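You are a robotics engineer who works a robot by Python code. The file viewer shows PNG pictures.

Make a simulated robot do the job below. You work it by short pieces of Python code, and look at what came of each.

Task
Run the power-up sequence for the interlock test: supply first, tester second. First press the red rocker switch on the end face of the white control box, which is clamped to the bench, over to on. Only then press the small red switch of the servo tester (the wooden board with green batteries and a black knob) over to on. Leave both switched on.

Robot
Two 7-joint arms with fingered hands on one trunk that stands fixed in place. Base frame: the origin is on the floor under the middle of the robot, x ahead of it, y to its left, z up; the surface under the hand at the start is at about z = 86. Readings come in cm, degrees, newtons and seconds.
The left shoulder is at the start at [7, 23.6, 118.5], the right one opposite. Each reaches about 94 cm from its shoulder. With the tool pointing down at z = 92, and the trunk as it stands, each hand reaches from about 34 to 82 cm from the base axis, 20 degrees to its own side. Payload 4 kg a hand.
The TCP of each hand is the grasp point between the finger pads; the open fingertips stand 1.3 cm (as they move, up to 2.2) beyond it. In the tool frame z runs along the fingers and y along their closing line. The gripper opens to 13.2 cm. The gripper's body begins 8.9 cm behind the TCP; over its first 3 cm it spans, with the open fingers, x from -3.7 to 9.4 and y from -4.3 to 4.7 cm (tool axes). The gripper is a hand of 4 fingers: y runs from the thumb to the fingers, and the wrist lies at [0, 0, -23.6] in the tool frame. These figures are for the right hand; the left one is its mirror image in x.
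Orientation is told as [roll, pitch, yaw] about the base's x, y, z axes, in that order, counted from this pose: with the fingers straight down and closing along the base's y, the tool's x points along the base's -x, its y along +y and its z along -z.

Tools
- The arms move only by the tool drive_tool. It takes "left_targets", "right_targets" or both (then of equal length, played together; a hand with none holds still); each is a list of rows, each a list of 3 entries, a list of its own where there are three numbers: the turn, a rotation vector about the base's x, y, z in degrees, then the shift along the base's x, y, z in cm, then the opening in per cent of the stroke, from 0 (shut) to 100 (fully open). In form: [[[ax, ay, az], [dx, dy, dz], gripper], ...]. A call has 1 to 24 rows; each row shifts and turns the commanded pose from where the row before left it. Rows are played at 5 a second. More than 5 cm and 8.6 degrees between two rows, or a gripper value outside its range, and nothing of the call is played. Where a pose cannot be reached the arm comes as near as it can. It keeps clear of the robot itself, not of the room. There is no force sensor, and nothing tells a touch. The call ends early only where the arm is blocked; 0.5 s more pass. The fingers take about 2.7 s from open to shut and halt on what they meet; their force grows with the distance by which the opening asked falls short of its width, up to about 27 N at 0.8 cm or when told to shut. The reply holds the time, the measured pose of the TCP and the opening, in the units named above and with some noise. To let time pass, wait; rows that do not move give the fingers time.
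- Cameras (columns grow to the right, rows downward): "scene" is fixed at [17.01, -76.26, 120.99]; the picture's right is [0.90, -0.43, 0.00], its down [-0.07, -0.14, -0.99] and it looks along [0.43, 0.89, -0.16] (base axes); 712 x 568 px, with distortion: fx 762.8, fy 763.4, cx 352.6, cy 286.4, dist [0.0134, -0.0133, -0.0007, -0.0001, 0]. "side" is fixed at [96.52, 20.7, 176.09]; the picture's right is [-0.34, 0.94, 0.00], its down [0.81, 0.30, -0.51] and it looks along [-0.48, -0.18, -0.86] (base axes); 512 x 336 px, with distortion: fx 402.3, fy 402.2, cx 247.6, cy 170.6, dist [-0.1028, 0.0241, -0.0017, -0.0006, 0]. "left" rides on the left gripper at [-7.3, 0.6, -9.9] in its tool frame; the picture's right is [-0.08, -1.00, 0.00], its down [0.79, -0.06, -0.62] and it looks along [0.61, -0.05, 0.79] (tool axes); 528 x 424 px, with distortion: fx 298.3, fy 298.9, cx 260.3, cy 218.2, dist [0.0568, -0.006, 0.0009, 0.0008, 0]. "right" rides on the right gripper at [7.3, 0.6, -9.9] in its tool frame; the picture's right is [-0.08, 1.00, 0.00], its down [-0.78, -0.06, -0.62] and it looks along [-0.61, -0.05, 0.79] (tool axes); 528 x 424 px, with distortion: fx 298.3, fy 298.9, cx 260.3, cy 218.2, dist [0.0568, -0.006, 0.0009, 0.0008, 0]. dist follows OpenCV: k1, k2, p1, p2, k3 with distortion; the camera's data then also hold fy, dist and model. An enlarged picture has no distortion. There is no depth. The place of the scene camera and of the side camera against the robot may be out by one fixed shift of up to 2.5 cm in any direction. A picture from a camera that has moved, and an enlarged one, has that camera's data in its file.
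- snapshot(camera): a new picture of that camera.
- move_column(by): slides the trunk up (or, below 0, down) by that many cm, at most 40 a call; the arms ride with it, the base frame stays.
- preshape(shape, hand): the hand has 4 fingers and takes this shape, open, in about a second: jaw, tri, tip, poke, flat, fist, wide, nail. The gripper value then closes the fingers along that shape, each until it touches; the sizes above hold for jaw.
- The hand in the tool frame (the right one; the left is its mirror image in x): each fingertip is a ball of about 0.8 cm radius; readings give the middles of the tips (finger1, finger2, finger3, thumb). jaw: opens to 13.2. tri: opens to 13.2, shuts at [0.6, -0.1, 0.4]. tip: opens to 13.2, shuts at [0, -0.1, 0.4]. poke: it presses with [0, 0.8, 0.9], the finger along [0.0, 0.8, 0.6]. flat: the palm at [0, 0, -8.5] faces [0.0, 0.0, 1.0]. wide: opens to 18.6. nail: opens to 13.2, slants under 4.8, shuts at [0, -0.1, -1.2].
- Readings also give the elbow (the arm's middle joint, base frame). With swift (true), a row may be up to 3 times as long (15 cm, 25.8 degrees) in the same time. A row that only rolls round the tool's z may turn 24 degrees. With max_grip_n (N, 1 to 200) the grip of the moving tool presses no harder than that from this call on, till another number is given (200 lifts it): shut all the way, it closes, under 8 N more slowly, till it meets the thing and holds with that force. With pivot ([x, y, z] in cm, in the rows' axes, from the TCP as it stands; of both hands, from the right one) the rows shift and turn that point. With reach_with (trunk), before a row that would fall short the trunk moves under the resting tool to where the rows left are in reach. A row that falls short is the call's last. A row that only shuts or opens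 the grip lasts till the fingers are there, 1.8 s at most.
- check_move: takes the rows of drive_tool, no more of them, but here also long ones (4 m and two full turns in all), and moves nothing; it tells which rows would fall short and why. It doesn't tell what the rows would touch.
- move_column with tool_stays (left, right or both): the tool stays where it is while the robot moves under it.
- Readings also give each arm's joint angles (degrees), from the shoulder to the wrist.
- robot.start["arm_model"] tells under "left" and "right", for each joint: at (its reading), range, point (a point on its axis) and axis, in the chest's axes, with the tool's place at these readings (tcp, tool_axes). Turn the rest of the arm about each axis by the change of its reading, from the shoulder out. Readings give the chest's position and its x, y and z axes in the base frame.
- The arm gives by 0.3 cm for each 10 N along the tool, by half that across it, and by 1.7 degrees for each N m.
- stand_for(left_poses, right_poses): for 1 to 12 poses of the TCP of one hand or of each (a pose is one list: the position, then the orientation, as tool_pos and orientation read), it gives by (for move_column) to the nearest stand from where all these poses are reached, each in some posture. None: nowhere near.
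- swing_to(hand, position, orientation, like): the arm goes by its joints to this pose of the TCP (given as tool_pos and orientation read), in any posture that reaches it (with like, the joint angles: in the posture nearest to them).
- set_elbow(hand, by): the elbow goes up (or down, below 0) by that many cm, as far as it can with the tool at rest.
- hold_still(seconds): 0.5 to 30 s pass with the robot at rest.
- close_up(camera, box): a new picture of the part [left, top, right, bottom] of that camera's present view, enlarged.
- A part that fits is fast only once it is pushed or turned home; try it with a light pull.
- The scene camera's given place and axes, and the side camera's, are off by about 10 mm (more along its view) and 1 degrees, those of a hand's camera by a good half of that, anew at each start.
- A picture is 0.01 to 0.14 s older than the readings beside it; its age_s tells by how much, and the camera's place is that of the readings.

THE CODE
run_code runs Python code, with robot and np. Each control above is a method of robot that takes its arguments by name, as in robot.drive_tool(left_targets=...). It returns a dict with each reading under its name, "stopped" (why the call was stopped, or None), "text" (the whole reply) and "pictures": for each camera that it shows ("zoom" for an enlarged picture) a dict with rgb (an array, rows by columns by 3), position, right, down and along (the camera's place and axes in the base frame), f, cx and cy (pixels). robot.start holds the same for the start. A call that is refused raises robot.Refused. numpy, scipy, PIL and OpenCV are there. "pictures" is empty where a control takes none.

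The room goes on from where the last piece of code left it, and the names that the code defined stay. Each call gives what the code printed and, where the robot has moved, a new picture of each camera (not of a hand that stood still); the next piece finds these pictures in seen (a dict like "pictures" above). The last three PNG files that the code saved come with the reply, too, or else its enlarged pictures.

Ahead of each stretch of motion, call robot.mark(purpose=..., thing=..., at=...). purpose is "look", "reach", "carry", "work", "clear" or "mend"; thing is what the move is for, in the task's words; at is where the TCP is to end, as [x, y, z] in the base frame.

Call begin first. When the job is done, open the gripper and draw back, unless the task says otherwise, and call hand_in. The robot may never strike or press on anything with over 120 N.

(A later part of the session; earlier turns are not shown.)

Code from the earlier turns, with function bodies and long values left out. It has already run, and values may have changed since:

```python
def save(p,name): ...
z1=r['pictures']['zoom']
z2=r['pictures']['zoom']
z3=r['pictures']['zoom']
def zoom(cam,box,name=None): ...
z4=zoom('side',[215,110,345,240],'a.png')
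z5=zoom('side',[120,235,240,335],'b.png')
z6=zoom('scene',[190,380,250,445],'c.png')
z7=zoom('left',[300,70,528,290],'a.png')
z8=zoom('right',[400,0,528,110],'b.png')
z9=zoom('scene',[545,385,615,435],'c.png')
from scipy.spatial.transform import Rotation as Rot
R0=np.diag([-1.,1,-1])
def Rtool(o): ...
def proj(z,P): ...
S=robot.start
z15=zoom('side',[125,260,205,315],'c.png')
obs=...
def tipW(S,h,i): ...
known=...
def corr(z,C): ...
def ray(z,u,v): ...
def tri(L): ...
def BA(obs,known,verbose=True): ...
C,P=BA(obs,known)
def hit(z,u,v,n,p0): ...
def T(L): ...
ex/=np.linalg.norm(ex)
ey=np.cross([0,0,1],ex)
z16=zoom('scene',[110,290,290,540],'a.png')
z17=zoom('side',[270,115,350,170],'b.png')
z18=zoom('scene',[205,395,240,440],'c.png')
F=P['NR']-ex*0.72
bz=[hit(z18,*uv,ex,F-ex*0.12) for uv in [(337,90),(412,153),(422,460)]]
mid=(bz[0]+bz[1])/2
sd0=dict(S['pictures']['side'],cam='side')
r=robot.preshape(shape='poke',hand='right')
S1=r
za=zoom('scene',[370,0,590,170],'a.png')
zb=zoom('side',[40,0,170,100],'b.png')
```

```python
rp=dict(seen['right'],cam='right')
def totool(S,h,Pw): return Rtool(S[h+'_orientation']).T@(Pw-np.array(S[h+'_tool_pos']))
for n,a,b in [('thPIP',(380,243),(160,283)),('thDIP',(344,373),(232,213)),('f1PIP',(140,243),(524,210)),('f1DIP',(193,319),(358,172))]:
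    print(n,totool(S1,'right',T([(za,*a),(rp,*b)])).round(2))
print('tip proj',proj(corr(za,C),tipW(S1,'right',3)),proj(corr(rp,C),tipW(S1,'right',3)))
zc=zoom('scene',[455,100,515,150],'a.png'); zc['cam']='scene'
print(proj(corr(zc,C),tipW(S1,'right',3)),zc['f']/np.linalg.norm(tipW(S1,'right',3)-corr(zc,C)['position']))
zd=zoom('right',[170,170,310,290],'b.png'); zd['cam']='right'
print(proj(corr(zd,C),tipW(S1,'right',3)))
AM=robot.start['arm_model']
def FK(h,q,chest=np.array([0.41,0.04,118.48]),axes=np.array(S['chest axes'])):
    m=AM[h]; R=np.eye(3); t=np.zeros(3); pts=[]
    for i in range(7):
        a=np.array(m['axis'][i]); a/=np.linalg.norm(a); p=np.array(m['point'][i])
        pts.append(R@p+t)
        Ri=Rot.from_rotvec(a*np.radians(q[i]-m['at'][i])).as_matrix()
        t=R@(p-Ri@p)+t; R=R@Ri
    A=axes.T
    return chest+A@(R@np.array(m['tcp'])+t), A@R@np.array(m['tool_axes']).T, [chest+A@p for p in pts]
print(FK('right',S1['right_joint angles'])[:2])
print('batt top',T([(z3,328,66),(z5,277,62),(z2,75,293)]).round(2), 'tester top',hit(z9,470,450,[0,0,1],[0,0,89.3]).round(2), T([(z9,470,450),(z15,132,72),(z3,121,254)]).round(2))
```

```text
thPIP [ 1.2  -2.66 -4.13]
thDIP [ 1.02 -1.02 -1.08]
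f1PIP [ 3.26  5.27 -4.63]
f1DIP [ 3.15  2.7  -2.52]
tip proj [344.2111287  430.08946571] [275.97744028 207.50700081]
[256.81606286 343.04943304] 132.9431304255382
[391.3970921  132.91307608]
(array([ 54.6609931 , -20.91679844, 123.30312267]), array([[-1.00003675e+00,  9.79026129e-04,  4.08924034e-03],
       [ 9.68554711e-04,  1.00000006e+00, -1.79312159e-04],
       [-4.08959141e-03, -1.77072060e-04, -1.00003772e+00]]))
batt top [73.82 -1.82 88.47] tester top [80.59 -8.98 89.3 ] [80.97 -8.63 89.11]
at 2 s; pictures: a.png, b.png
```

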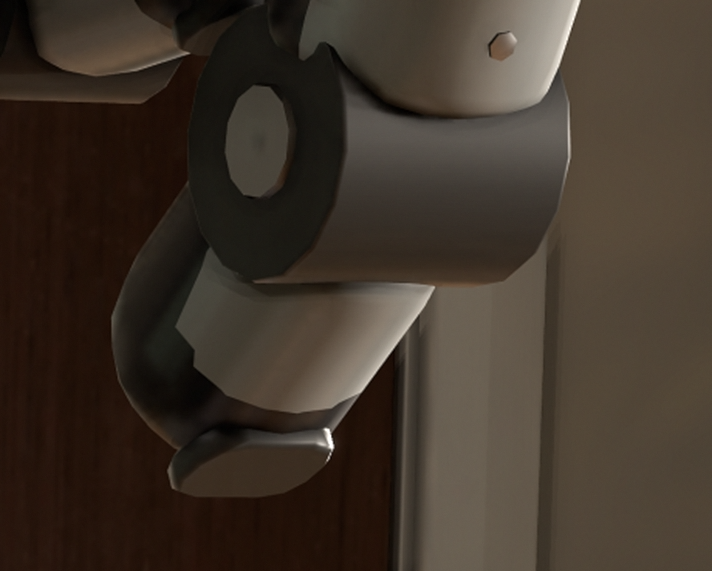

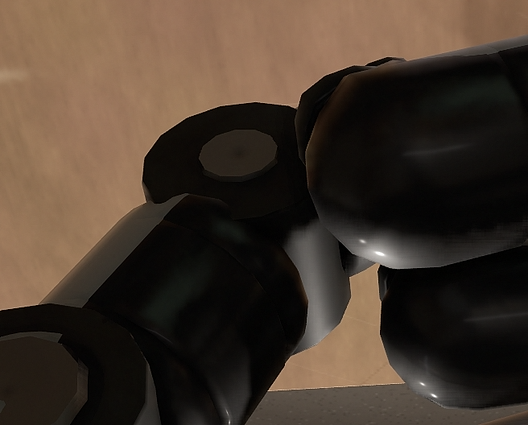

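```python
TIP=np.array([0,0.49,0.32]); RB=0.95
def ori(tilt,az,roll):
    # tool z leans 'tilt' from straight down toward azimuth az; roll: extra yaw of the upright tool (0 = start)
    ax=np.array([np.sin(np.radians(az)),-np.cos(np.radians(az)),0])
    return Rot.from_rotvec(ax*np.radians(tilt)).as_matrix()@Rot.from_euler('z',roll,degrees=True).as_matrix()@R0
def rpy(R): return Rot.from_matrix(R@R0.T).as_euler('xyz',degrees=True)
def row(p0,Ra,p1,Rb,g=100): return [np.degrees(Rot.from_matrix(Rb@Ra.T).as_rotvec()).tolist(),(np.array(p1)-p0).tolist(),g]
pc=np.array(S1['right_tool_pos']); Rc=Rtool(S1['right_orientation'])
B1=np.array([38.9,5.3,92.45]); B2=np.array([82.95,-2.25,90.4])
for t,a,ro in [(45,0,-90),(45,30,-90),(45,30,-60),(40,20,-45),(35,20,-60),(50,30,-45),(45,10,-20),(30,20,-75),(55,40,-90)]:
    R1=ori(t,a,ro); p1=B1-R1@TIP
    r=robot.check_move(right_targets=[row(pc,Rc,p1,R1)])
    print((t,a,ro),'n',(R1.T@ex).round(2),rpy(R1).round(0),r['text'][:400]); print()
for t,a,ro in [(30,15,90),(35,15,90),(35,15,45),(35,15,0),(25,15,60),(40,15,60)]:
    R2=ori(t,a,ro); p2=B2-R2@TIP
    r=robot.check_move(right_targets=[row(pc,Rc,p2,R2)])
    print((t,a,ro),'n',(R2.T@[0,0,-1]).round(2),rpy(R2).round(0),r['text'][:400]); print()
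```

```text
(45, 0, -90) n [0.05 0.71 0.71] [ 45.  -0. -90.] right hand would fall short: row 1 (row 1: joint 7 at its end (1 is at the shoulder); short by 15.2 cm and 34.0 degrees; the last pose is in reach with the trunk moved by 10.0 cm; with reach_with the robot looks for a place from which the rows are in reach)
right fingertips at the last pose, as now bent (base frame): [[36.6, 7.6, 95.2], [36.8, 5.3, 95.1], [36.5, 3.0, 95.2], [38.7, 5.3, 92.4]]

(45, 30, -90) n [-0.08  0.77  0.63] [ 41.  21. -82.] right hand would fall short: row 1 (row 1: joint 4, 7 at its end (1 is at the shoulder); short by 11.8 cm and 27.0 degrees; another posture of the arm reaches the last pose; with reach_with the robot looks for a place from which the rows are in reach)
right fingertips at the last pose, as now bent (base frame): [[36.6, 6.1, 96.0], [37.2, 4.0, 95.1], [37.2, 1.8, 94.4], [38.7, 5.2, 92.4]]

(45, 30, -60) n [-0.46  0.63  0.63] [ 45.   0. -60.] right hand would fall short: row 1 (row 1: joint 4, 5 at its end (1 is at the shoulder); short by 7.3 cm and 12.0 degrees; another posture of the arm reaches the last pose; with reach_with the robot looks for a place from which the rows are in reach)
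right fingertips at the last pose, as now bent (base frame): [[35.7, 6.2, 95.2], [37.1, 4.3, 95.1], [38.0, 2.2, 95.2], [38.7, 5.2, 92.4]]

(40, 20, -45) n [-0.58  0.54  0.61] [ 37. -16. -50.] right hand would fall short: row 1 (row 1: joint 5, 7 at its end (1 is at the shoulder); short by 5.0 cm and 7.0 degrees; another posture of the arm reaches the last pose; with reach_with the robot looks for a place from which the rows are in reach)
right fingertips at the last pose, as now bent (base frame): [[35.4, 6.5, 94.8], [37.0, 4.9, 95.2], [38.2, 3.1, 96.0], [38.7, 5.3, 92.4]]

(35, 20, -60) n [-0.43  0.72  0.55] [ 35.  -6. -62.] right hand would fall short: row 1 (row 1: joint 5, 7 at its end (1 is at the shoulder); short by 7.0 cm and 12.0 degrees; another posture of the arm reaches the last pose; with reach_with the robot looks for a place from which the rows are in reach)
right fingertips at the last pose, as now bent (base frame): [[36.1, 6.8, 95.3], [37.4, 4.9, 95.4], [38.2, 2.8, 95.8], [38.7, 5.3, 92.4]]

(50, 30, -45) n [-0.59  0.43  0.68] [ 49. -11. -50.] right hand would fall short: row 1 (row 1: joint 4 at its end (1 is at the shoulder); short by 12.0 cm and 18.0 degrees; the last pose is in reach with the trunk moved by 5.0 cm; with reach_with the robot looks for a place from which the rows are in reach)
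right fingertips at the last pose, as now bent (base frame): [[35.1, 5.9, 94.6], [36.8, 4.4, 94.9], [38.0, 2.4, 95.5], [38.7, 5.3, 92.4]]

(45, 10, -20) n [-0.67  0.24  0.7 ] [ 27. -38. -29.] right hand would fall short: row 1 (row 1: joint 5, 7 at its end (1 is at the shoulder); short by 2.2 cm and 3.0 degrees; the last pose is in reach with the trunk moved by 5.0 cm; with reach_with the robot looks for a place from which the rows are in reach)
right fingertips at the last pose, as now bent (base frame): [[34.7, 6.2, 93.6], [36.5, 5.4, 94.9], [37.9, 4.4, 96.5], [38.7, 5.3, 92.4]]

(30, 20, -75) n [-0.22  0.85  0.48] [ 30.   2. -74.] right hand would fall short: row 1 (row 1: joint 7 at its end (1 is at the shoulder); short by 9.4 cm and 17.0 degrees; another posture of the arm reaches the last pose; with reach_with the robot looks for a place from which the rows are in reach)
right fingertips at the last pose, as now bent (base frame): [[36.8, 7.0, 95.8], [37.7, 4.8, 95.5], [38.1, 2.6, 95.6], [38.7, 5.2, 92.4]]

(55, 40, -90) n [-0.17  0.74  0.65] [ 48.  32. -76.] right hand would fall short: row 1 (row 1: joint 4 at its end (1 is at the shoulder); short by 11.8 cm and 28.0 degrees; the last pose is in reach with the trunk moved by 5.0 cm; with reach_with the robot looks for a place from which the rows are in reach)
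right fingertips at the last pose, as now bent (base frame): [[36.4, 5.2, 96.0], [37.1, 3.4, 94.6], [37.3, 1.4, 93.5], [38.7, 5.2, 92.4]]

(30, 15, 90) n [0.13 0.48 0.87] [-29.  -7.  92.] every row is in reach
right fingertips at the last pose, as now bent (base frame): [[80.7, -5.0, 92.8], [80.6, -2.7, 92.8], [80.5, -0.5, 93.5], [82.7, -2.3, 90.4]]

(35, 15, 90) n [0.15 0.55 0.82] [-34.  -9.  93.] every row is in reach
right fingertips at the last pose, as now bent (base frame): [[80.5, -5.1, 92.6], [80.4, -2.8, 92.6], [80.2, -0.5, 93.3], [82.7, -2.3, 90.4]]

(35, 15, 45) n [0.5  0.29 0.82] [-19. -30.  50.] every row is in reach
right fingertips at the last pose, as now bent (base frame): [[79.2, -4.0, 91.9], [80.6, -2.3, 92.8], [81.7, -0.9, 94.2], [82.7, -2.3, 90.4]]

(35, 15, 0) n [ 0.55 -0.15  0.82] [ 10. -34.  -3.] every row is in reach
right fingertips at the last pose, as now bent (base frame): [[78.8, -2.2, 92.0], [80.9, -2.2, 93.1], [82.7, -2.4, 94.6], [82.7, -2.3, 90.4]]

(25, 15, 60) n [0.3  0.3  0.91] [-18. -17.  63.] every row is in reach
right fingertips at the last pose, as now bent (base frame): [[79.9, -4.4, 92.7], [80.9, -2.3, 93.1], [81.9, -0.5, 94.1], [82.7, -2.3, 90.4]]

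(40, 15, 60) n [0.45 0.45 0.77] [-31. -27.  68.] every row is in reach
right fingertips at the last pose, as now bent (base frame): [[79.4, -4.5, 91.8], [80.3, -2.5, 92.5], [81.0, -0.7, 93.9], [82.7, -2.3, 90.4]]
at 2 s; pictures: scene, side
```

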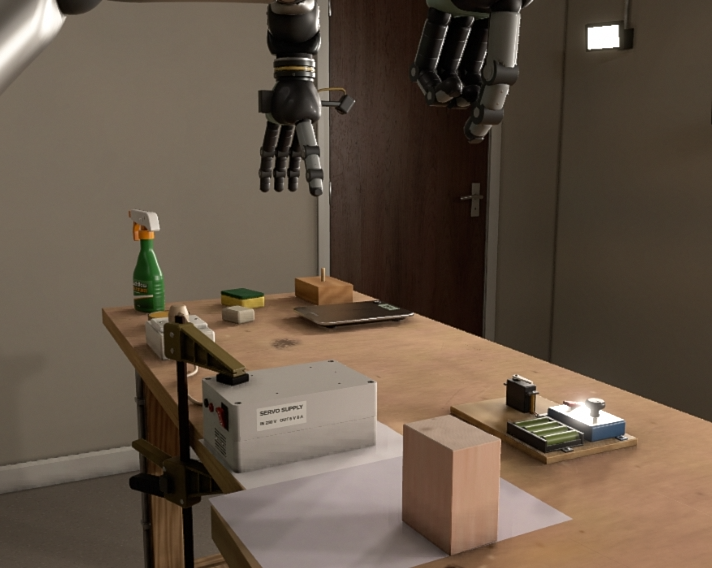

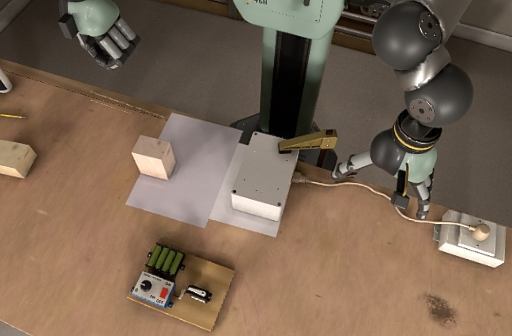

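```python
HS=[]
for x in (-0.35,0.35): HS+=[((x,-1.02,-1.08),1.1),((x,-1.85,-2.6),1.0),((x,-2.66,-4.13),1.25),((x,-3.2,-7),1.3)]
for x,dz in ((-2.3,0),(0,0.2),(2.3,0)): HS+=[((x,1,-3.1+dz),.9),((x,2.7,-2.52+dz),1.2),((x,4,-3.6+dz),1.0),((x,5.27,-4.63+dz),1.3),((x,4.5,-7.5),1.2)]
HS+=[((7.3,0.6,-10.5),2.6),((0,0,-12),4.8),((0,0,-18),4.5),((0,0,-23.6),5.5)]
HC=np.array([h[0] for h in HS]); HR=np.array([h[1] for h in HS])
def dbox(Q,c,half,yaw=0):
    Rz=Rot.from_euler('z',yaw,degrees=True).as_matrix(); q=np.abs((Q-c)@Rz)-half
    return np.linalg.norm(np.maximum(q,0),axis=1)+np.minimum(q.max(1),0)
def dcap(Q,a,b,r):
    a=np.array(a,float);b=np.array(b,float); t=np.clip((Q-a)@(b-a)/((b-a)@(b-a)),0,1); return np.linalg.norm(Q-a-t[:,None]*(b-a),axis=1)-r
def clear(p,R,tip=False,detail=False):
    Q=p+HC@R.T; rr=HR
    if tip: Q=np.vstack([Q,p+R@TIP]); rr=np.append(HR,1.1)
    d={'box':dbox(Q,[49.33,8.9,90.05],[9.15,6.03,4.0],3),
       'table':dbox(Q,[70,0,84],[29.6,80,2.1]),
       'pad':dbox(Q,[43.5,10.6,94.6],[1.5,1.6,0.7],23),
       'arm':np.minimum(dcap(Q,[43.6,10.3,95.4],[39.8,19,98.5],1.3),dcap(Q,[43.6,10.3,95.4],[39.3,20.3,96.5],1.3)),
       'bar':np.minimum(dcap(Q,[39.2,20.3,99],[39.2,20.3,96],2.4),dcap(Q,[39.2,20.3,100],[39.2,20.3,70],1.0)),
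       'jack':dcap(Q,[40,9.7,91.7],[39.9,11.6,91.7],0.6),
       'block':dbox(Q,[55,-18.3,91],[3,4,5],6),
       'knob':dcap(Q,[83.75,-6.3,89],[83.75,-6.3,90.4],1.3),
       'tester':dbox(Q,[83.7,-4.7,88.1],[3,4.1,1.1]),
       'batt':dbox(Q,[76.7,-5.5,87.8],[3.3,3.7,0.9]),
       'servo':dbox(Q,[81,4.8,89.3],[1.1,2.9,2.2])}
    d={k:(v-rr).min() for k,v in d.items()}
    k=min(d,key=d.get)
    return d if detail else (round(d[k],2),k)
B1on=np.array([39.15,5.3,92.45])
import itertools,time
cands=[]
for t,a,ro in itertools.product((20,27,35,42,50),(-20,0,20,40),(-20,-35,-50,-65)):
    R1=ori(t,a,ro); n=R1.T@ex; p1=B1on-R1@TIP; c=clear(p1,R1)
    if n[1]>0.3 and c[0]>0.5: cands.append((t,a,ro))
print(len(cands))
t0=time.time()
for t,a,ro in cands:
    R1=ori(t,a,ro); n=R1.T@ex; p1=B1on-R1@TIP; c=clear(p1,R1); pv=p1+[-3,-2,5]
    r=robot.check_move(right_targets=[row(pc,Rc,pv,R1),row(pv,R1,p1-[2,0,0],R1),row(p1-[2,0,0],R1,p1,R1)])
    s=r['text'].split('\n')[0]
    print((t,a,ro),n.round(2),c,s.replace('right hand would fall short: ','').replace('(1 is at the shoulder)','').split('; with reach')[0][:150])
print(time.time()-t0)
```

```text
x') row 1, 2, 3 (row 1: joint 5, 7 at its end ; short by 4.6 cm and 6.0 degrees; another posture of the arm reaches the last pose
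(27, 0, -65) [-0.33  0.83  0.45] (np.float64(0.56), 'box') row 1, 2, 3 (row 1: joint 5, 7 at its end ; short by 7.9 cm and 14.0 degrees; another posture of the arm reaches the last pose
(27, 20, -20) [-0.84  0.32  0.43] (np.float64(0.91), 'box') every row is in reach
(27, 20, -35) [-0.73  0.53  0.43] (np.float64(0.77), 'box') every row is in reach
(27, 20, -50) [-0.57  0.7   0.43] (np.float64(0.68), 'box') row 1, 2, 3 (row 1: joint 7 at its end ; short by 4.2 cm and 6.0 degrees; another posture of the arm reaches the last pose
(27, 20, -65) [-0.37  0.82  0.43] (np.float64(0.63), 'box') row 1, 2, 3 (row 1: joint 7 at its end ; short by 7.3 cm and 13.0 degrees; another posture of the arm reaches the last pose
(27, 40, -20) [-0.88  0.31  0.36] (np.float64(0.78), 'box') every row is in reach
(27, 40, -35) [-0.77  0.53  0.36] (np.float64(0.78), 'box') every row is in reach
(27, 40, -50) [-0.6   0.71  0.36] (np.float64(0.65), 'box') row 1, 2 (row 1: joint 4, 7 at its end ; short by 2.0 cm and 3.0 degrees; another posture of the arm reaches the last pose
(35, -20, -20) [-0.75  0.39  0.53] (np.float64(0.62), 'box') row 1, 2, 3 (row 1: the arm would meet the robot's body; short by 2.2 cm and 2.0 degrees; the last pose is in reach with the trunk moved by -10.0 cm
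(35, 0, -20) [-0.75  0.33  0.57] (np.float64(1.03), 'box') row 1, 2 (row 1: the arm would meet the robot's body; short by 2.4 cm and 2.0 degrees; another posture of the arm reaches the last pose
(35, 0, -35) [-0.64  0.51  0.57] (np.float64(0.84), 'box') row 1, 2, 3 (row 1: joint 5, 7 at its end ; short by 3.1 cm and 4.0 degrees; the last pose is in reach with the trunk moved by -10.0 cm
(35, 0, -50) [-0.49  0.66  0.57] (np.float64(0.78), 'box') row 1, 2, 3 (row 1: joint 5, 7 at its end ; short by 6.6 cm and 10.0 degrees; another posture of the arm reaches the last pose
(35, 0, -65) [-0.3   0.76  0.57] (np.float64(0.8), 'box') row 1, 2, 3 (row 1: joint 7 at its end ; short by 9.6 cm and 17.0 degrees; another posture of the arm reaches the last pose
(35, 20, -35) [-0.69  0.47  0.55] (np.float64(1.07), 'box') row 1, 2, 3 (row 1: joint 4, 5 at its end ; short by 3.4 cm and 4.0 degrees; the last pose is in reach with the trunk moved by 5.0 cm
(35, 20, -50) [-0.54  0.64  0.55] (np.float64(0.95), 'box') row 1, 2, 3 (row 1: joint 4, 5, 7 at its end ; short by 5.5 cm and 9.0 degrees; another posture of the arm reaches the last pose
(35, 20, -65) [-0.36  0.75  0.55] (np.float64(0.87), 'box') row 1, 2, 3 (row 1: joint 4, 7 at its end ; short by 8.6 cm and 15.0 degrees; another posture of the arm reaches the last pose
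(35, 40, -35) [-0.75  0.48  0.46] (np.float64(1.05), 'box') row 1, 2 (row 1: joint 4, 5 at its end ; short by 5.6 cm and 7.0 degrees; another posture of the arm reaches the last pose
(35, 40, -50) [-0.6   0.65  0.46] (np.float64(0.79), 'box') row 1, 2 (row 1: joint 4, 5 at its end ; short by 5.6 cm and 9.0 degrees; another posture of the arm reaches the last pose
(42, -20, -20) [-0.68  0.39  0.62] (np.float64(0.8), 'box') row 1, 2, 3 (row 1: the arm would meet the robot's body; short by 5.3 cm and 6.0 degrees; the last pose is in reach with the trunk moved by -20.0 cm
(42, -20, -35) [-0.56  0.55  0.62] (np.float64(0.57), 'box') row 1, 2, 3 (row 1: the arm would meet the robot's body; short by 5.4 cm and 7.0 degrees; the last pose is in reach with the trunk moved by -20.0 cm
(42, -20, -50) [-0.4   0.68  0.62] (np.float64(0.52), 'box') row 1, 2, 3 (row 1: joint 5, 7 at its end ; short by 7.6 cm and 12.0 degrees; the last pose is in reach with the trunk moved by -20.0 cm
(42, -20, -65) [-0.21  0.76  0.62] (np.float64(0.61), 'box') row 1, 2, 3 (row 1: joint 5, 7 at its end ; short by 10.6 cm and 20.0 degrees; the last pose is in reach with the trunk moved by 20.0 cm
(42, 0, -20) [-0.68  0.3   0.67] (np.float64(1.26), 'box') row 1, 2, 3 (row 1: the arm would meet the robot's body; short by 5.5 cm and 7.0 degrees; the last pose is in reach with the trunk moved by 10.0 cm
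(42, 0, -35) [-0.58  0.47  0.67] (np.float64(1.08), 'box') row 1, 2, 3 (row 1: joint 4, 5, 7 at its end ; short by 5.2 cm and 7.0 degrees; the last pose is in reach with the trunk moved by 10.0 cm
(42, 0, -50) [-0.44  0.6   0.67] (np.float64(1.02), 'box') row 1, 2, 3 (row 1: joint 4, 7 at its end ; short by 8.4 cm and 13.0 degrees; the last pose is in reach with the trunk moved by 10.0 cm
(42, 0, -65) [-0.27  0.69  0.67] (np.float64(1.03), 'box') row 1, 2, 3 (row 1: joint 4, 7 at its end ; short by 10.7 cm and 20.0 degrees; the last pose is in reach with the trunk moved by 10.0 cm
(42, 20, -35) [-0.65  0.41  0.64] (np.float64(1.33), 'box') row 1, 2, 3 (row 1: joint 4, 5 at its end ; short by 10.1 cm and 14.0 degrees; another posture of the arm reaches the last pose
(42, 20, -50) [-0.52  0.57  0.64] (np.float64(1.2), 'box') row 1, 2, 3 (row 1: joint 4 at its end ; short by 11.0 cm and 17.0 degrees; another posture of the arm reaches the last pose
(42, 20, -65) [-0.35  0.68  0.64] (np.float64(1.03), 'box') row 1, 2, 3 (row 1: joint 4 at its end ; short by 11.1 cm and 21.0 degrees; another posture of the arm reaches the last pose
(42, 40, -35) [-0.74  0.42  0.53] (np.float64(1.12), 'box') row 1, 2, 3 (row 1: joint 4 at its end ; short by 9.9 cm and 13.0 degrees; another posture of the arm reaches the last pose
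(42, 40, -50) [-0.6   0.59  0.53] (np.float64(0.79), 'box') row 1, 2, 3 (row 1: joint 4 at its end ; short by 10.0 cm and 16.0 degrees; another posture of the arm reaches the last pose
(50, -20, -20) [-0.59  0.39  0.71] (np.float64(1.0), 'box') row 1, 2, 3 (row 1: the arm would meet the robot's body; short by 8.2 cm and 11.0 degrees; the last pose is in reach with the trunk moved by 20.0 cm
(50, -20, -35) [-0.47  0.53  0.71] (np.float64(0.77), 'box') row 1, 2, 3 (row 1: the arm would meet the robot's body; short by 8.5 cm and 13.0 degrees; the last pose is in reach with the trunk moved by 20.0 cm
(50, -20, -50) [-0.32  0.63  0.71] (np.float64(0.71), 'box') row 1, 2, 3 (row 1: joint 5, 7 at its end ; short by 9.3 cm and 16.0 degrees; the last pose is in reach with the trunk moved by 20.0 cm
(50, -20, -65) [-0.14  0.69  0.71] (np.float64(0.8), 'box') row 1, 2, 3 (row 1: joint 5, 7 at its end ; short by 12.0 cm and 24.0 degrees; the last pose is in reach with the trunk moved by 20.0 cm
(50, 0, -35) [-0.5   0.41  0.77] (np.float64(1.35), 'box') row 1, 2, 3 (row 1: joint 4, 5 at its end ; short by 10.9 cm and 16.0 degrees; the last pose is in reach with the trunk moved by 10.0 cm
(50, 0, -50) [-0.37  0.52  0.77] (np.float64(1.29), 'box') row 1, 2, 3 (row 1: joint 4, 5 at its end ; short by 12.1 cm and 20.0 degrees; the last pose is in reach with the trunk moved by 10.0 cm
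(50, 0, -65) [-0.23  0.6   0.77] (np.float64(1.3), 'box') row 1, 2, 3 (row 1: joint 4, 5 at its end ; short by 12.9 cm and 26.0 degrees; the last pose is in reach with the trunk moved by 10.0 cm
(50, 20, -35) [-0.59  0.33  0.73] (np.float64(1.43), 'box') row 1, 2, 3 (row 1: joint 4, 5 at its end ; short by 13.5 cm and 20.0 degrees; another posture of the arm reaches the last pose
(50, 20, -50) [-0.49  0.48  0.73] (np.float64(1.46), 'box') row 1, 2, 3 (row 1: joint 4, 5 at its end ; short by 13.6 cm and 23.0 degrees; another posture of the arm reaches the last pose
(50, 20, -65) [-0.35  0.59  0.73] (np.float64(1.19), 'box') row 1, 2, 3 (row 1: joint 4 at its end ; short by 14.1 cm and 28.0 degrees; another posture of the arm reaches the last pose
(50, 40, -35) [-0.72  0.34  0.61] (np.float64(1.16), 'box') row 1, 2, 3 (row 1: joint 4 at its end ; short by 12.8 cm and 19.0 degrees; the last pose is in reach with the trunk moved by 5.0 cm
(50, 40, -50) [-0.6   0.51  0.61] (np.float64(0.76), 'box') row 1, 2, 3 (row 1: joint 4 at its end ; short by 12.7 cm and 21.0 degrees; the last pose is in reach with the trunk moved by 5.0 cm
12.306116580963135
at 2 s; pictures: scene, side
```

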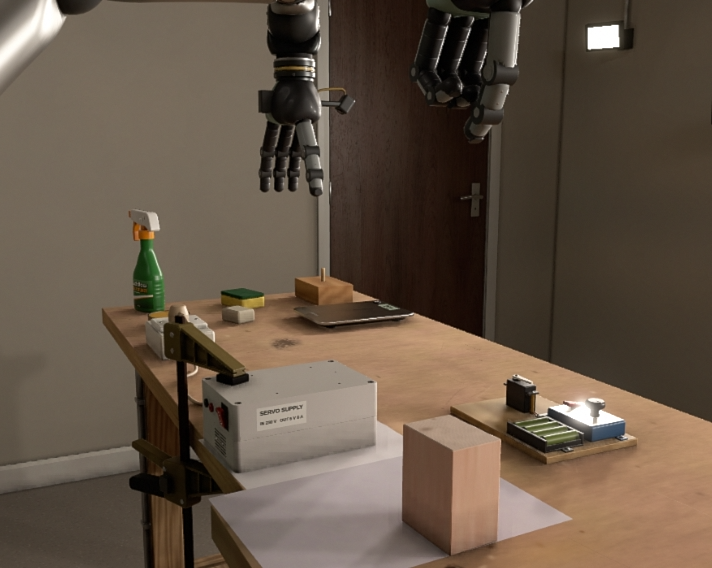

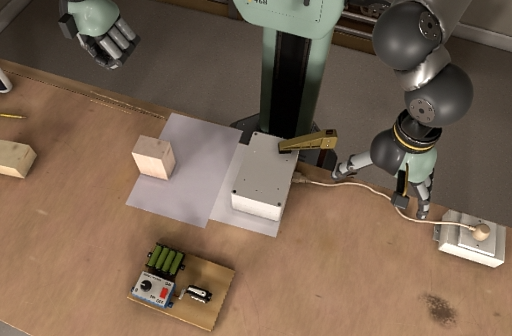

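```python
from scipy.spatial.transform import Slerp
from math import comb
def bez(ctrl,s):
    n=len(ctrl)-1; return sum(comb(n,i)*(1-s)**(n-i)*s**i*np.array(c,float) for i,c in enumerate(ctrl))
def path(ctrl,Ra,Rb,N,rot_end=1.0,rot_start=0.0):
    ss=np.linspace(0,1,400); pts=np.array([bez(ctrl,s) for s in ss]); L=np.r_[0,np.cumsum(np.linalg.norm(np.diff(pts,axis=0),axis=1))]
    w=np.array([min(1,(i+1)/2.5,(N-i)/3.5) for i in range(N)]); u=np.r_[0,np.cumsum(w)]/w.sum()
    sl=Slerp([0,1],Rot.from_matrix([Ra,Rb])); out=[]
    for x in u:
        s=np.interp(x*L[-1],L,ss); out.append((bez(ctrl,s),sl(np.clip((x-rot_start)/(rot_end-rot_start),0,1)).as_matrix()))
    return out
def rows_of(ps): return [row(*ps[i],*ps[i+1]) for i in range(len(ps)-1)]
def report(ps):
    rs=rows_of(ps)
    return 'step %.1f rot %.1f'%(max(np.linalg.norm(r[1]) for r in rs),max(np.linalg.norm(r[0]) for r in rs)),[float(clear(p,R,True)[0]) for p,R in ps]
for t,a,ro in [(27,20,-35),(30,20,-32),(30,20,-36),(32,20,-30),(30,30,-35),(27,20,-42),(33,25,-35),(30,10,-30)]:
    R1=ori(t,a,ro); p1=B1on-R1@TIP; pre=p1-2.3*ex+[0,0,0.0]
    ps=path([pc,[44,-8,112],pre+[-1.0,-1.5,8],pre],Rc,R1,14)
    r=robot.check_move(right_targets=rows_of(ps+[(p1+0.3*ex,R1)]))
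    print((t,a,ro),(R1.T@ex).round(2),clear(p1,R1),report(ps),r['text'].split('\n')[0][:200])
```

```text
(27, 20, -35) [-0.73  0.53  0.43] (np.float64(0.77), 'box') ('step 3.8 rot 3.7', [25.81, 24.98, 23.3, 21.18, 19.25, 17.82, 16.99, 16.12, 12.85, 9.59, 6.55, 4.1, 2.72, 2.5, 1.82]) every row is in reach
(30, 20, -32) [-0.74  0.47  0.48] (np.float64(0.91), 'box') ('step 3.8 rot 3.7', [25.81, 24.98, 23.3, 21.18, 19.26, 17.82, 16.99, 16.12, 12.85, 9.59, 6.55, 4.1, 2.72, 2.5, 2.03]) every row is in reach
(30, 20, -36) [-0.71  0.52  0.48] (np.float64(0.87), 'box') ('step 3.8 rot 3.9', [25.81, 24.98, 23.3, 21.18, 19.26, 17.82, 16.99, 16.12, 12.85, 9.58, 6.55, 4.1, 2.72, 2.5, 1.99]) right hand would fall short: row 14 (row 14: joint 5, 7 at its end (1 is at the shoulder); short by 1.1 cm and 2.0 degrees; another posture of the arm reaches the last pose; with reach_with the robot 
(32, 20, -30) [-0.75  0.43  0.51] (np.float64(1.01), 'box') ('step 3.8 rot 3.7', [25.81, 24.98, 23.3, 21.18, 19.26, 17.83, 16.99, 16.12, 12.85, 9.58, 6.55, 4.1, 2.72, 2.5, 2.17]) every row is in reach
(30, 30, -35) [-0.74  0.51  0.45] (np.float64(0.91), 'box') ('step 3.8 rot 3.8', [25.81, 24.98, 23.3, 21.18, 19.26, 17.83, 17.0, 16.12, 12.85, 9.59, 6.55, 4.1, 2.72, 2.5, 1.85]) every row is in reach
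(27, 20, -42) [-0.66  0.61  0.43] (np.float64(0.71), 'box') ('step 3.8 rot 4.2', [25.81, 24.98, 23.3, 21.17, 19.25, 17.82, 16.99, 16.12, 12.85, 9.59, 6.55, 4.1, 2.72, 2.5, 1.77]) right hand would fall short: row 13 (row 13: joint 5, 7 at its end (1 is at the shoulder); short by 1.5 cm and 2.0 degrees; another posture of the arm reaches the last pose; with reach_with the robot 
(33, 25, -35) [-0.71  0.49  0.5 ] (np.float64(1.01), 'box') ('step 3.8 rot 4.0', [25.81, 24.98, 23.3, 21.18, 19.26, 17.83, 16.99, 16.12, 12.85, 9.58, 6.55, 4.1, 2.72, 2.5, 2.11]) right hand would fall short: row 13 (row 13: joint 5, 7 at its end (1 is at the shoulder); short by 0.7 cm and 1.0 degrees; another posture of the arm reaches the last pose; with reach_with the robot 
(30, 10, -30) [-0.74  0.46  0.5 ] (np.float64(0.85), 'box') ('step 3.8 rot 3.5', [25.81, 24.98, 23.29, 21.17, 19.25, 17.82, 16.98, 16.12, 12.85, 9.59, 6.55, 4.1, 2.72, 2.5, 2.1]) every row is in reach
at 2 s; pictures: scene, side
```

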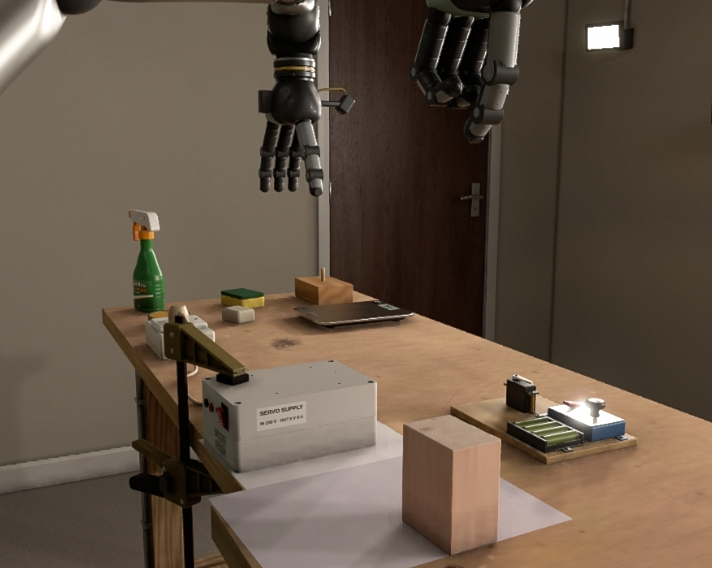

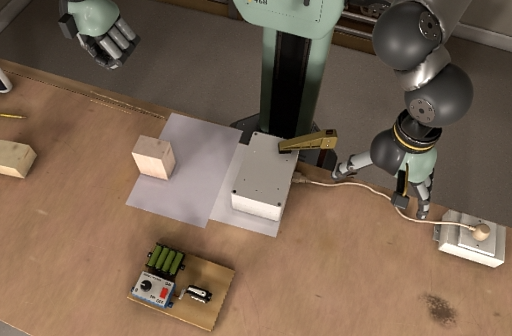

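```python
R1=ori(30,22,-30); p1=B1on-R1@TIP; pre=p1-2.3*ex
ps=path([pc,[44,-8,112],pre+[-1.0,-1.5,8],pre],Rc,R1,14)
r=robot.check_move(right_targets=rows_of(ps+[(p1+0.3*ex,R1)])); print(r['text'].split('\n')[0])
R2=ori(30,15,60); p2=B2-R2@TIP
r2=robot.check_move(right_targets=rows_of(ps+[(p1,R1),(pre,R1),(pre+[1,0,9],R1),(np.array([60,0,103.]),ori(30,18,15)),(p2+[0,0,4],R2),(p2,R2)])); print(r2['text'].split('\n')[0])
if 'every row' in r['text']:
    robot.mark(purpose='reach',thing='red rocker switch of the white control box',at=pre.round(1).tolist())
    r=robot.drive_tool(right_targets=rows_of(ps)); print(r['text']); S2=r
    cmd=(pre.copy(),R1.copy())
    print(pre,rpy(R1),tipW(S2,'right',3))
    ze=zoom('scene',[160,360,260,450],'a.png'); ze['cam']='scene'
```

```text
every row is in reach
every row is in reach
time: 5.7
left_tool_pos: [59.39, 31.56, 116.17]
left_orientation: [-0.1, -0.2, 0.0]
left_width: 13.2
left_shape: jaw
left_fingertips: [[-2.3, 7.41, 0.52], [0.01, 7.45, 0.49], [2.27, 7.33, 0.46], [-0.06, -7.6, 0.37]]
left_joint angles: [143.1, 20.6, -146.5, 69.1, -83.8, 55.3, -153.9]
left_elbow: [29.12, 33.82, 143.41]
right_tool_pos: [36.05, 4.86, 92.46]
right_orientation: [24.5, -18.1, -34.0]
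right_width: 0.0
right_shape: poke
right_fingertips: [[2.23, 1.13, -3.33], [0.02, 1.0, -3.3], [-2.29, 1.08, -3.33], [0.03, 0.04, 0.27]]
right_joint angles: [129.6, -6.8, -110.3, 138.8, -60.4, -16.8, 173.2]
right_elbow: [33.84, -16.48, 139.43]
right joints allow a turn about the tool's z of: [0.0, -340.0]
trunk travel left (down, up): [-66.4, 27.5]
chest position: [0.41, 0.2, 118.61]
chest axes: [[1.0, 0.0, -0.0034], [0.0, 1.0, -0.001], [0.0034, 0.001, 1.0]]
[36.50758692  4.718199   92.53406549] [ 24.46355188 -17.9285492  -33.91719931] [36.16833263  4.95914492 92.23291483]
at 6 s; pictures: scene, right, side, a.png
```

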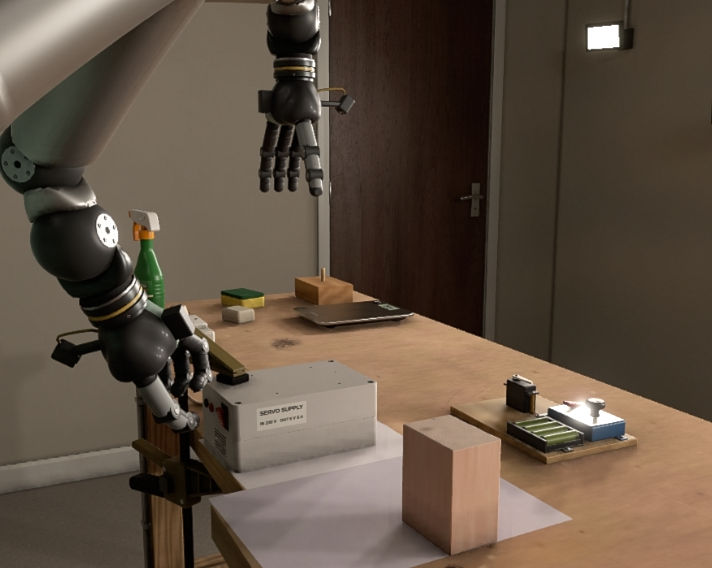

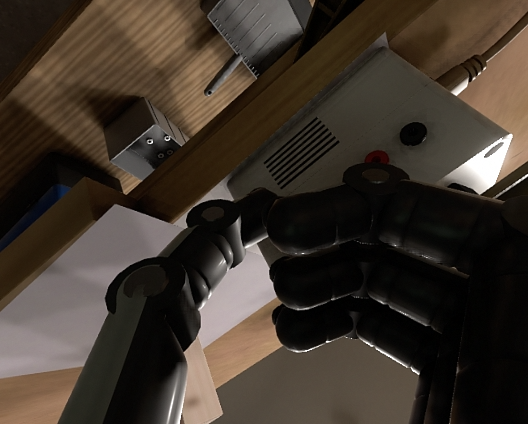

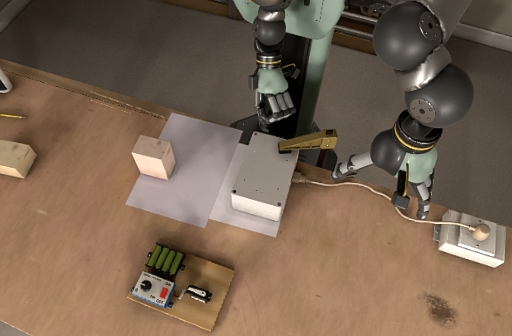

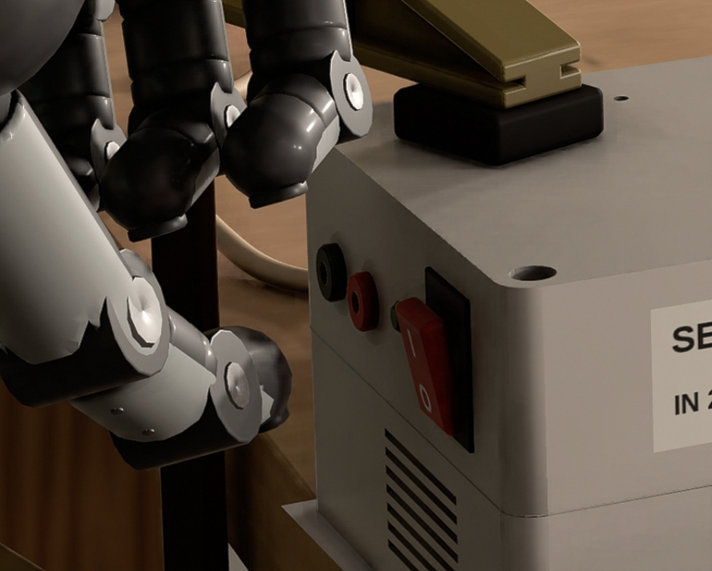

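```python
zf=zoom('right',[245,95,435,215],'a.png'); zf['cam']='right'
zg=zoom('scene',[198,392,242,462],'b.png'); zg['cam']='scene'
zh=zoom('side',[245,85,305,145],'c.png'); zh['cam']='side'
tw=tipW(S2,'right',3)
print(proj(corr(ze,C),tw),proj(corr(zh,C),tw),proj(corr(zf,C),tw))
for i in range(3): print(proj(corr(ze,C),tipW(S2,'right',i)))
print(ze['f']/np.linalg.norm(tw-corr(ze,C)['position']))
```

```text
[220.48205587 383.10390762] [220.01097941 220.79142515] [ 54.38312885 360.92775184]
[ 22.15813636 222.99994555]
[137.51731141 196.60309948]
[260.33980972 157.64622295]
56.06104681292978
at 6 s; pictures: a.png, b.png, c.png
```

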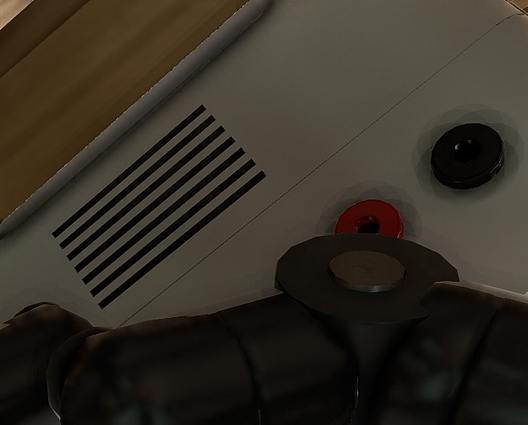

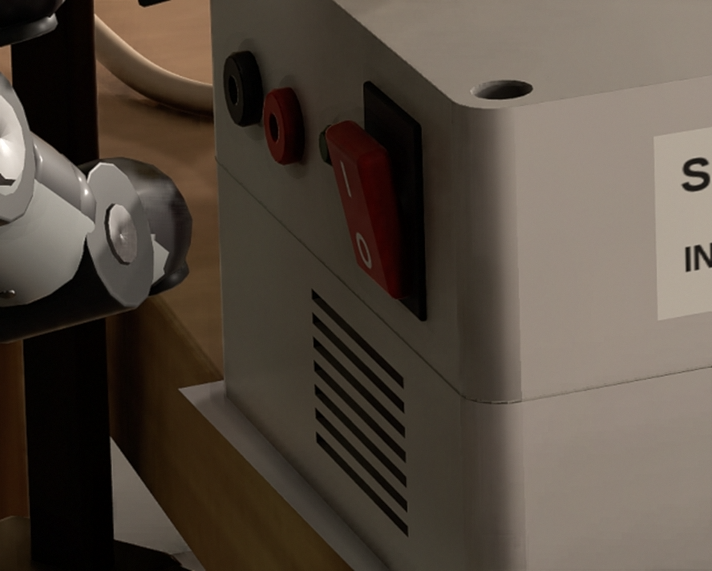

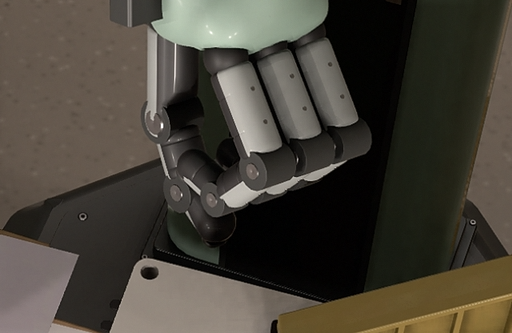

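```python
rp2=dict(seen['right'],cam='right')
obs.update({'v1':[(zf,266,176),(zg,312,288)],'v2':[(zf,103,309),(zg,403,378)],'v3':[(zf,202,104),(zg,316,443)],'v4':[(zf,52,233),(zg,408,537)],
'jb':[(zf,464,150),(zg,233,91)],'jr':[(zf,367,226),(zg,273,126)],'NL':[(rp2,494,149),(z1,272,185)]})
obs['NR']=obs['NR']+[(zh,149,272),(zg,501,90)]
known+= [(tw,ze,238,378),(tw,zh,215,224),(tipW(S2,'right',2),ze,268,150),(tipW(S2,'right',1),ze,150,190)]
C,P=BA(obs,known)
ex=P['FR']-P['NR']; ex[2]=0; ex/=np.linalg.norm(ex); ey=np.cross([0,0,1],ex)
F=np.mean([P[k] for k in('v1','v2','v3','v4')],0); print('\nface offset',(F-P['NR'])@ex)
for FF in (F,P['NR']-0.77*ex):
    bz=[hit(z18,*uv,ex,FF-ex*0.12) for uv in [(337,90),(412,153),(422,460)]]; mid=(bz[0]+bz[1])/2
    print(np.round(bz,2).tolist(),'I',hit(z18,308,241,ey,mid).round(2),'top',hit(z18,303,186,ey,mid).round(2),'bot',hit(z18,355,400,ey,mid).round(2))
print('thumb seen',T([(ze,238,378),(zh,215,224)]),tw)
```

```text
cost 45.85363472692967
scene [-0.17 -0.34  1.72 -0.79  0.04  0.01]
side [ 0.65  0.36  0.75 -0.39  0.06  0.03]
left [ 0.25 -0.26 -0.49  0.05  0.08  0.21]
right [-0.18 -0.16  0.3   0.35  0.04  0.24]
FR [57.81  4.09 93.91] [0.07 0.08 0.07] [[0.2, -0.0], [-0.2, -0.2], [-0.2, -0.3], [0.3, -0.4]]
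FL [57.31 14.62 93.89] [0.07 0.09 0.07] [[-0.2, 0.0], [0.1, -0.3], [-0.4, -0.1]]
NR [41.06  3.3  93.94] [0.06 0.09 0.07] [[0.3, -0.1], [0.0, 0.8], [-0.8, -0.1], [0.0, -0.2], [1.2, -0.6]]
h1 [54.19  5.18 93.91] [0.07 0.08 0.06] [[-0.4, 0.5], [0.1, -0.1], [0.2, -0.4], [0.3, 0.0]]
h2 [55.83  8.67 93.9 ] [0.07 0.08 0.06] [[-0.3, 0.3], [-0.3, 0.1], [-0.2, -0.2], [0.1, -0.4]]
h3 [55.76  9.86 93.9 ] [0.07 0.09 0.06] [[0.5, -0.4], [0.1, -0.1], [0.2, 0.1]]
h4 [53.8  13.2  93.89] [0.07 0.09 0.06] [[0.8, -0.1], [0.6, -0.3], [-0.2, 0.2]]
h5 [46.16  4.75 93.94] [0.07 0.1  0.07] [[-0.3, 0.4], [-0.4, 0.8], [0.4, 0.1]]
h6 [45.79 12.79 93.91] [0.07 0.1  0.07] [[-0.0, 0.2], [0.1, 0.1], [-0.1, -0.0]]
sA [76.47 -9.63 87.19] [0.09 0.09 0.1 ] [[0.0, -0.8], [0.5, 0.1], [0.8, -0.4]]
sB [76.48 -1.45 87.26] [0.09 0.09 0.11] [[0.0, -0.0], [-0.0, 0.0]]
sC [85.07 -9.45 87.12] [0.12 0.11 0.11] [[0.6, -1.5], [1.2, -0.6]]
sE [80.91  0.94 87.22] [0.09 0.09 0.1 ] [[0.2, -0.6], [0.5, -0.2], [1.1, -0.2]]
horn [80.97  5.87 91.23] [0.09 0.09 0.09] [[0.2, -0.1], [0.2, 0.0]]
bN [ 72.9  -10.22  86.93] [0.1 0.1 0.1] [[1.1, 5.4], [-1.4, -2.2], [-1.5, 2.2]]
r1 [82.55 -2.86 89.73] [0.09 0.09 0.1 ] [[0.2, 5.4], [-0.4, -0.6], [-2.0, 2.3]]
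r2 [82.48 -1.75 89.71] [0.09 0.09 0.09] [[-0.4, 3.0], [-2.2, 0.4], [-8.2, 1.5]]
r3 [84.64 -2.76 89.27] [0.09 0.09 0.1 ] [[0.3, -0.0], [1.7, -0.8], [2.8, 0.1]]
r4 [84.64 -1.66 89.28] [0.09 0.09 0.1 ] [[-0.3, -0.5], [-1.1, 0.8], [-1.5, -0.6]]
k1 [83.7  -7.26 91.01] [0.09 0.09 0.1 ] [[-1.2, -0.8], [1.0, 0.5], [0.6, -1.5]]
k2 [83.66 -6.37 91.01] [0.09 0.09 0.1 ] [[-0.6, -2.2], [-0.4, 1.0], [-0.2, -2.0]]
v1 [40.    9.44 89.24] [0.09 0.2  0.09] [[0.2, 0.2], [-0.1, 0.2]]
v2 [40.19  5.46 89.25] [0.08 0.19 0.09] [[-0.3, -0.3], [0.2, -0.5]]
v3 [39.99  9.45 86.9 ] [0.09 0.19 0.1 ] [[-0.1, -0.1], [0.1, -0.1]]
v4 [40.18  5.45 86.92] [0.09 0.18 0.1 ] [[0.2, 0.2], [-0.2, 0.2]]
jb [39.59 11.94 91.5 ] [0.09 0.21 0.09] [[0.1, 0.1], [-0.1, 0.2]]
jr [39.67 10.05 91.54] [0.09 0.21 0.09] [[0.2, 0.2], [-0.1, 0.3]]
NL [40.55 13.82 93.92] [0.1  0.22 0.09] [[-0.2, -0.2], [0.0, -0.3]]
scene [-0.7 -2.8]; scene [-1.5 -0.7]; scene [-7.1 -0.7]; scene [ 9.1 -3.6]; scene [ 5.7 -1.9]; scene [ 0.5 -0.1]; scene [1.4 1. ]; scene [11.2 -0.4]; side [-0.1 -0.6]; side [ 1.2 -0.4]; side [ 2.6 -1. ]; side [-0.7  5.2]; side [-2.  -1.7]; side [ 1.1 -0.6]; scene [-5.2  1.4]; side [ 2.1 -1.5]; scene [3.8 4.5]; scene [-0.5  3.8]; 
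face offset -0.7744292724116888
[[40.02, 6.39, 93.25], [40.12, 4.39, 93.28], [40.12, 4.36, 90.47]] I [39.43  5.36 92.27] top [39.4   5.36 92.78] bot [39.82  5.38 90.73]
[[40.02, 6.41, 93.25], [40.12, 4.4, 93.27], [40.12, 4.37, 90.47]] I [39.44  5.37 92.26] top [39.41  5.37 92.77] bot [39.82  5.39 90.73]
thumb seen [36.26698079  4.90538277 92.24850216] [36.16833263  4.95914492 92.23291483]
at 6 s; pictures: none, as the robot has not moved
```

```python
def go(deltas,g=100):
    global cmd
    rs=[[[0,0,0],list(map(float,d)),g] for d in deltas]
    r=robot.drive_tool(right_targets=rs)
    cmd=(cmd[0]+np.sum(deltas,0),cmd[1])
    print('stopped',r['stopped'],'cmd',cmd[0].round(2),'tcp',r['right_tool_pos'],r['right_orientation'],'thumb',r['right_fingertips'][3],'ball',tipW(r,'right',3).round(2),r['right_joint angles'])
    return r
robot.mark(purpose='reach',thing='red rocker switch of the white control box',at=(cmd[0]+[1.5,0.42,0.15]).round(1).tolist())
S3=go([[0.9,0.3,0.1],[0.6,0.12,0.05]])
zi=zoom('scene',[185,385,245,440],'a.png'); zi['cam']='scene'
zj=zoom('side',[245,100,295,145],'b.png'); zj['cam']='side'
tw=tipW(S3,'right',3); print(proj(corr(zi,C),tw),proj(corr(zj,C),tw))
```

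```text
stopped None cmd [38.01  5.14 92.68] tcp [37.77, 5.09, 92.65] [24.5, -18.1, -33.9] thumb [0.03, 0.04, 0.27] ball [37.89  5.19 92.42] [128.9, -5.0, -111.2, 136.6, -59.6, -16.3, 169.1]
[256.80796241 313.43745045] [232.0449025  221.75879504]
at 6 s; pictures: scene, right, side, a.png, b.png
```

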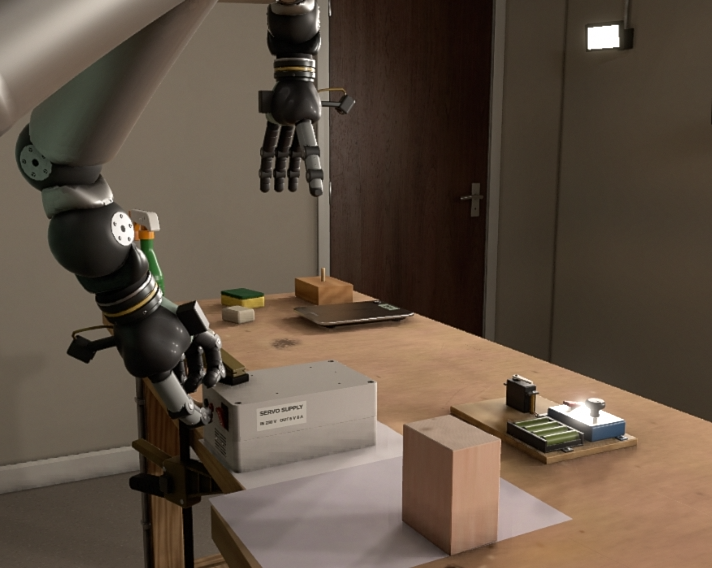

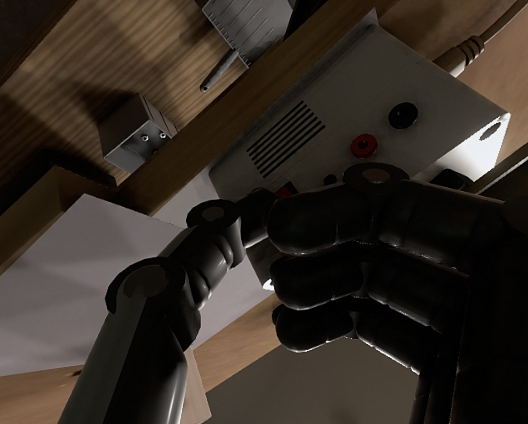

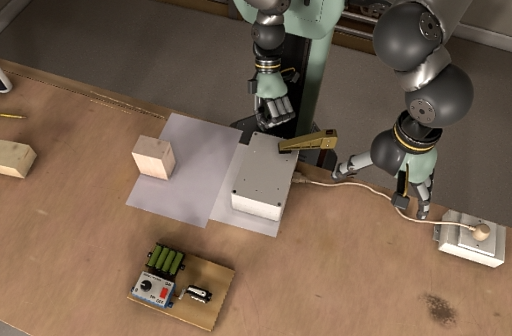

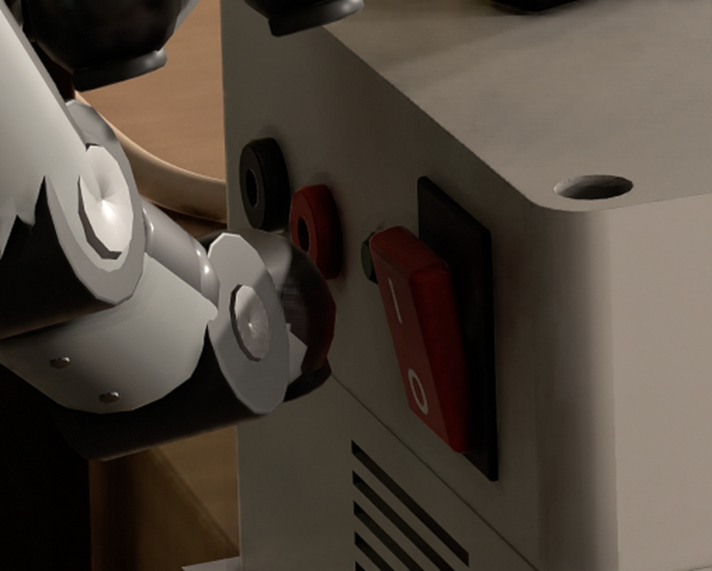

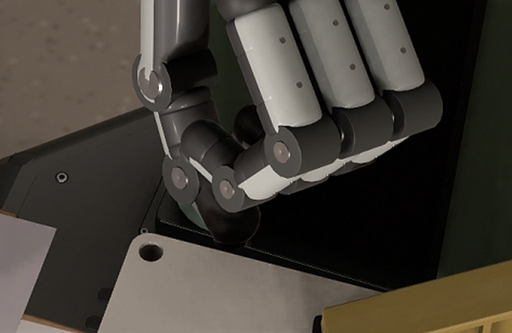

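```python
robot.mark(purpose='work',thing='red rocker switch of the white control box',at=(np.array(S3['right_tool_pos'])+[1.2,0.17,0.03]).round(1).tolist())
S4=go([[0.45,0.13,0.03],[0.3,0.02,0],[0.25,0.01,0],[0.2,0.01,0]])
zi=zoom('scene',[185,385,245,440],'a.png'); zi['cam']='scene'
zk=zoom('right',[230,130,390,260],'b.png')
```

```text
stopped None cmd [39.21  5.31 92.71] tcp [38.6, 5.29, 92.79] [24.4, -17.7, -33.8] thumb [0.03, -0.07, 0.43] ball [38.75  5.33 92.38] [128.1, -3.5, -112.1, 135.0, -58.7, -16.0, 165.8]
at 8 s; pictures: scene, right, side, a.png, b.png
```

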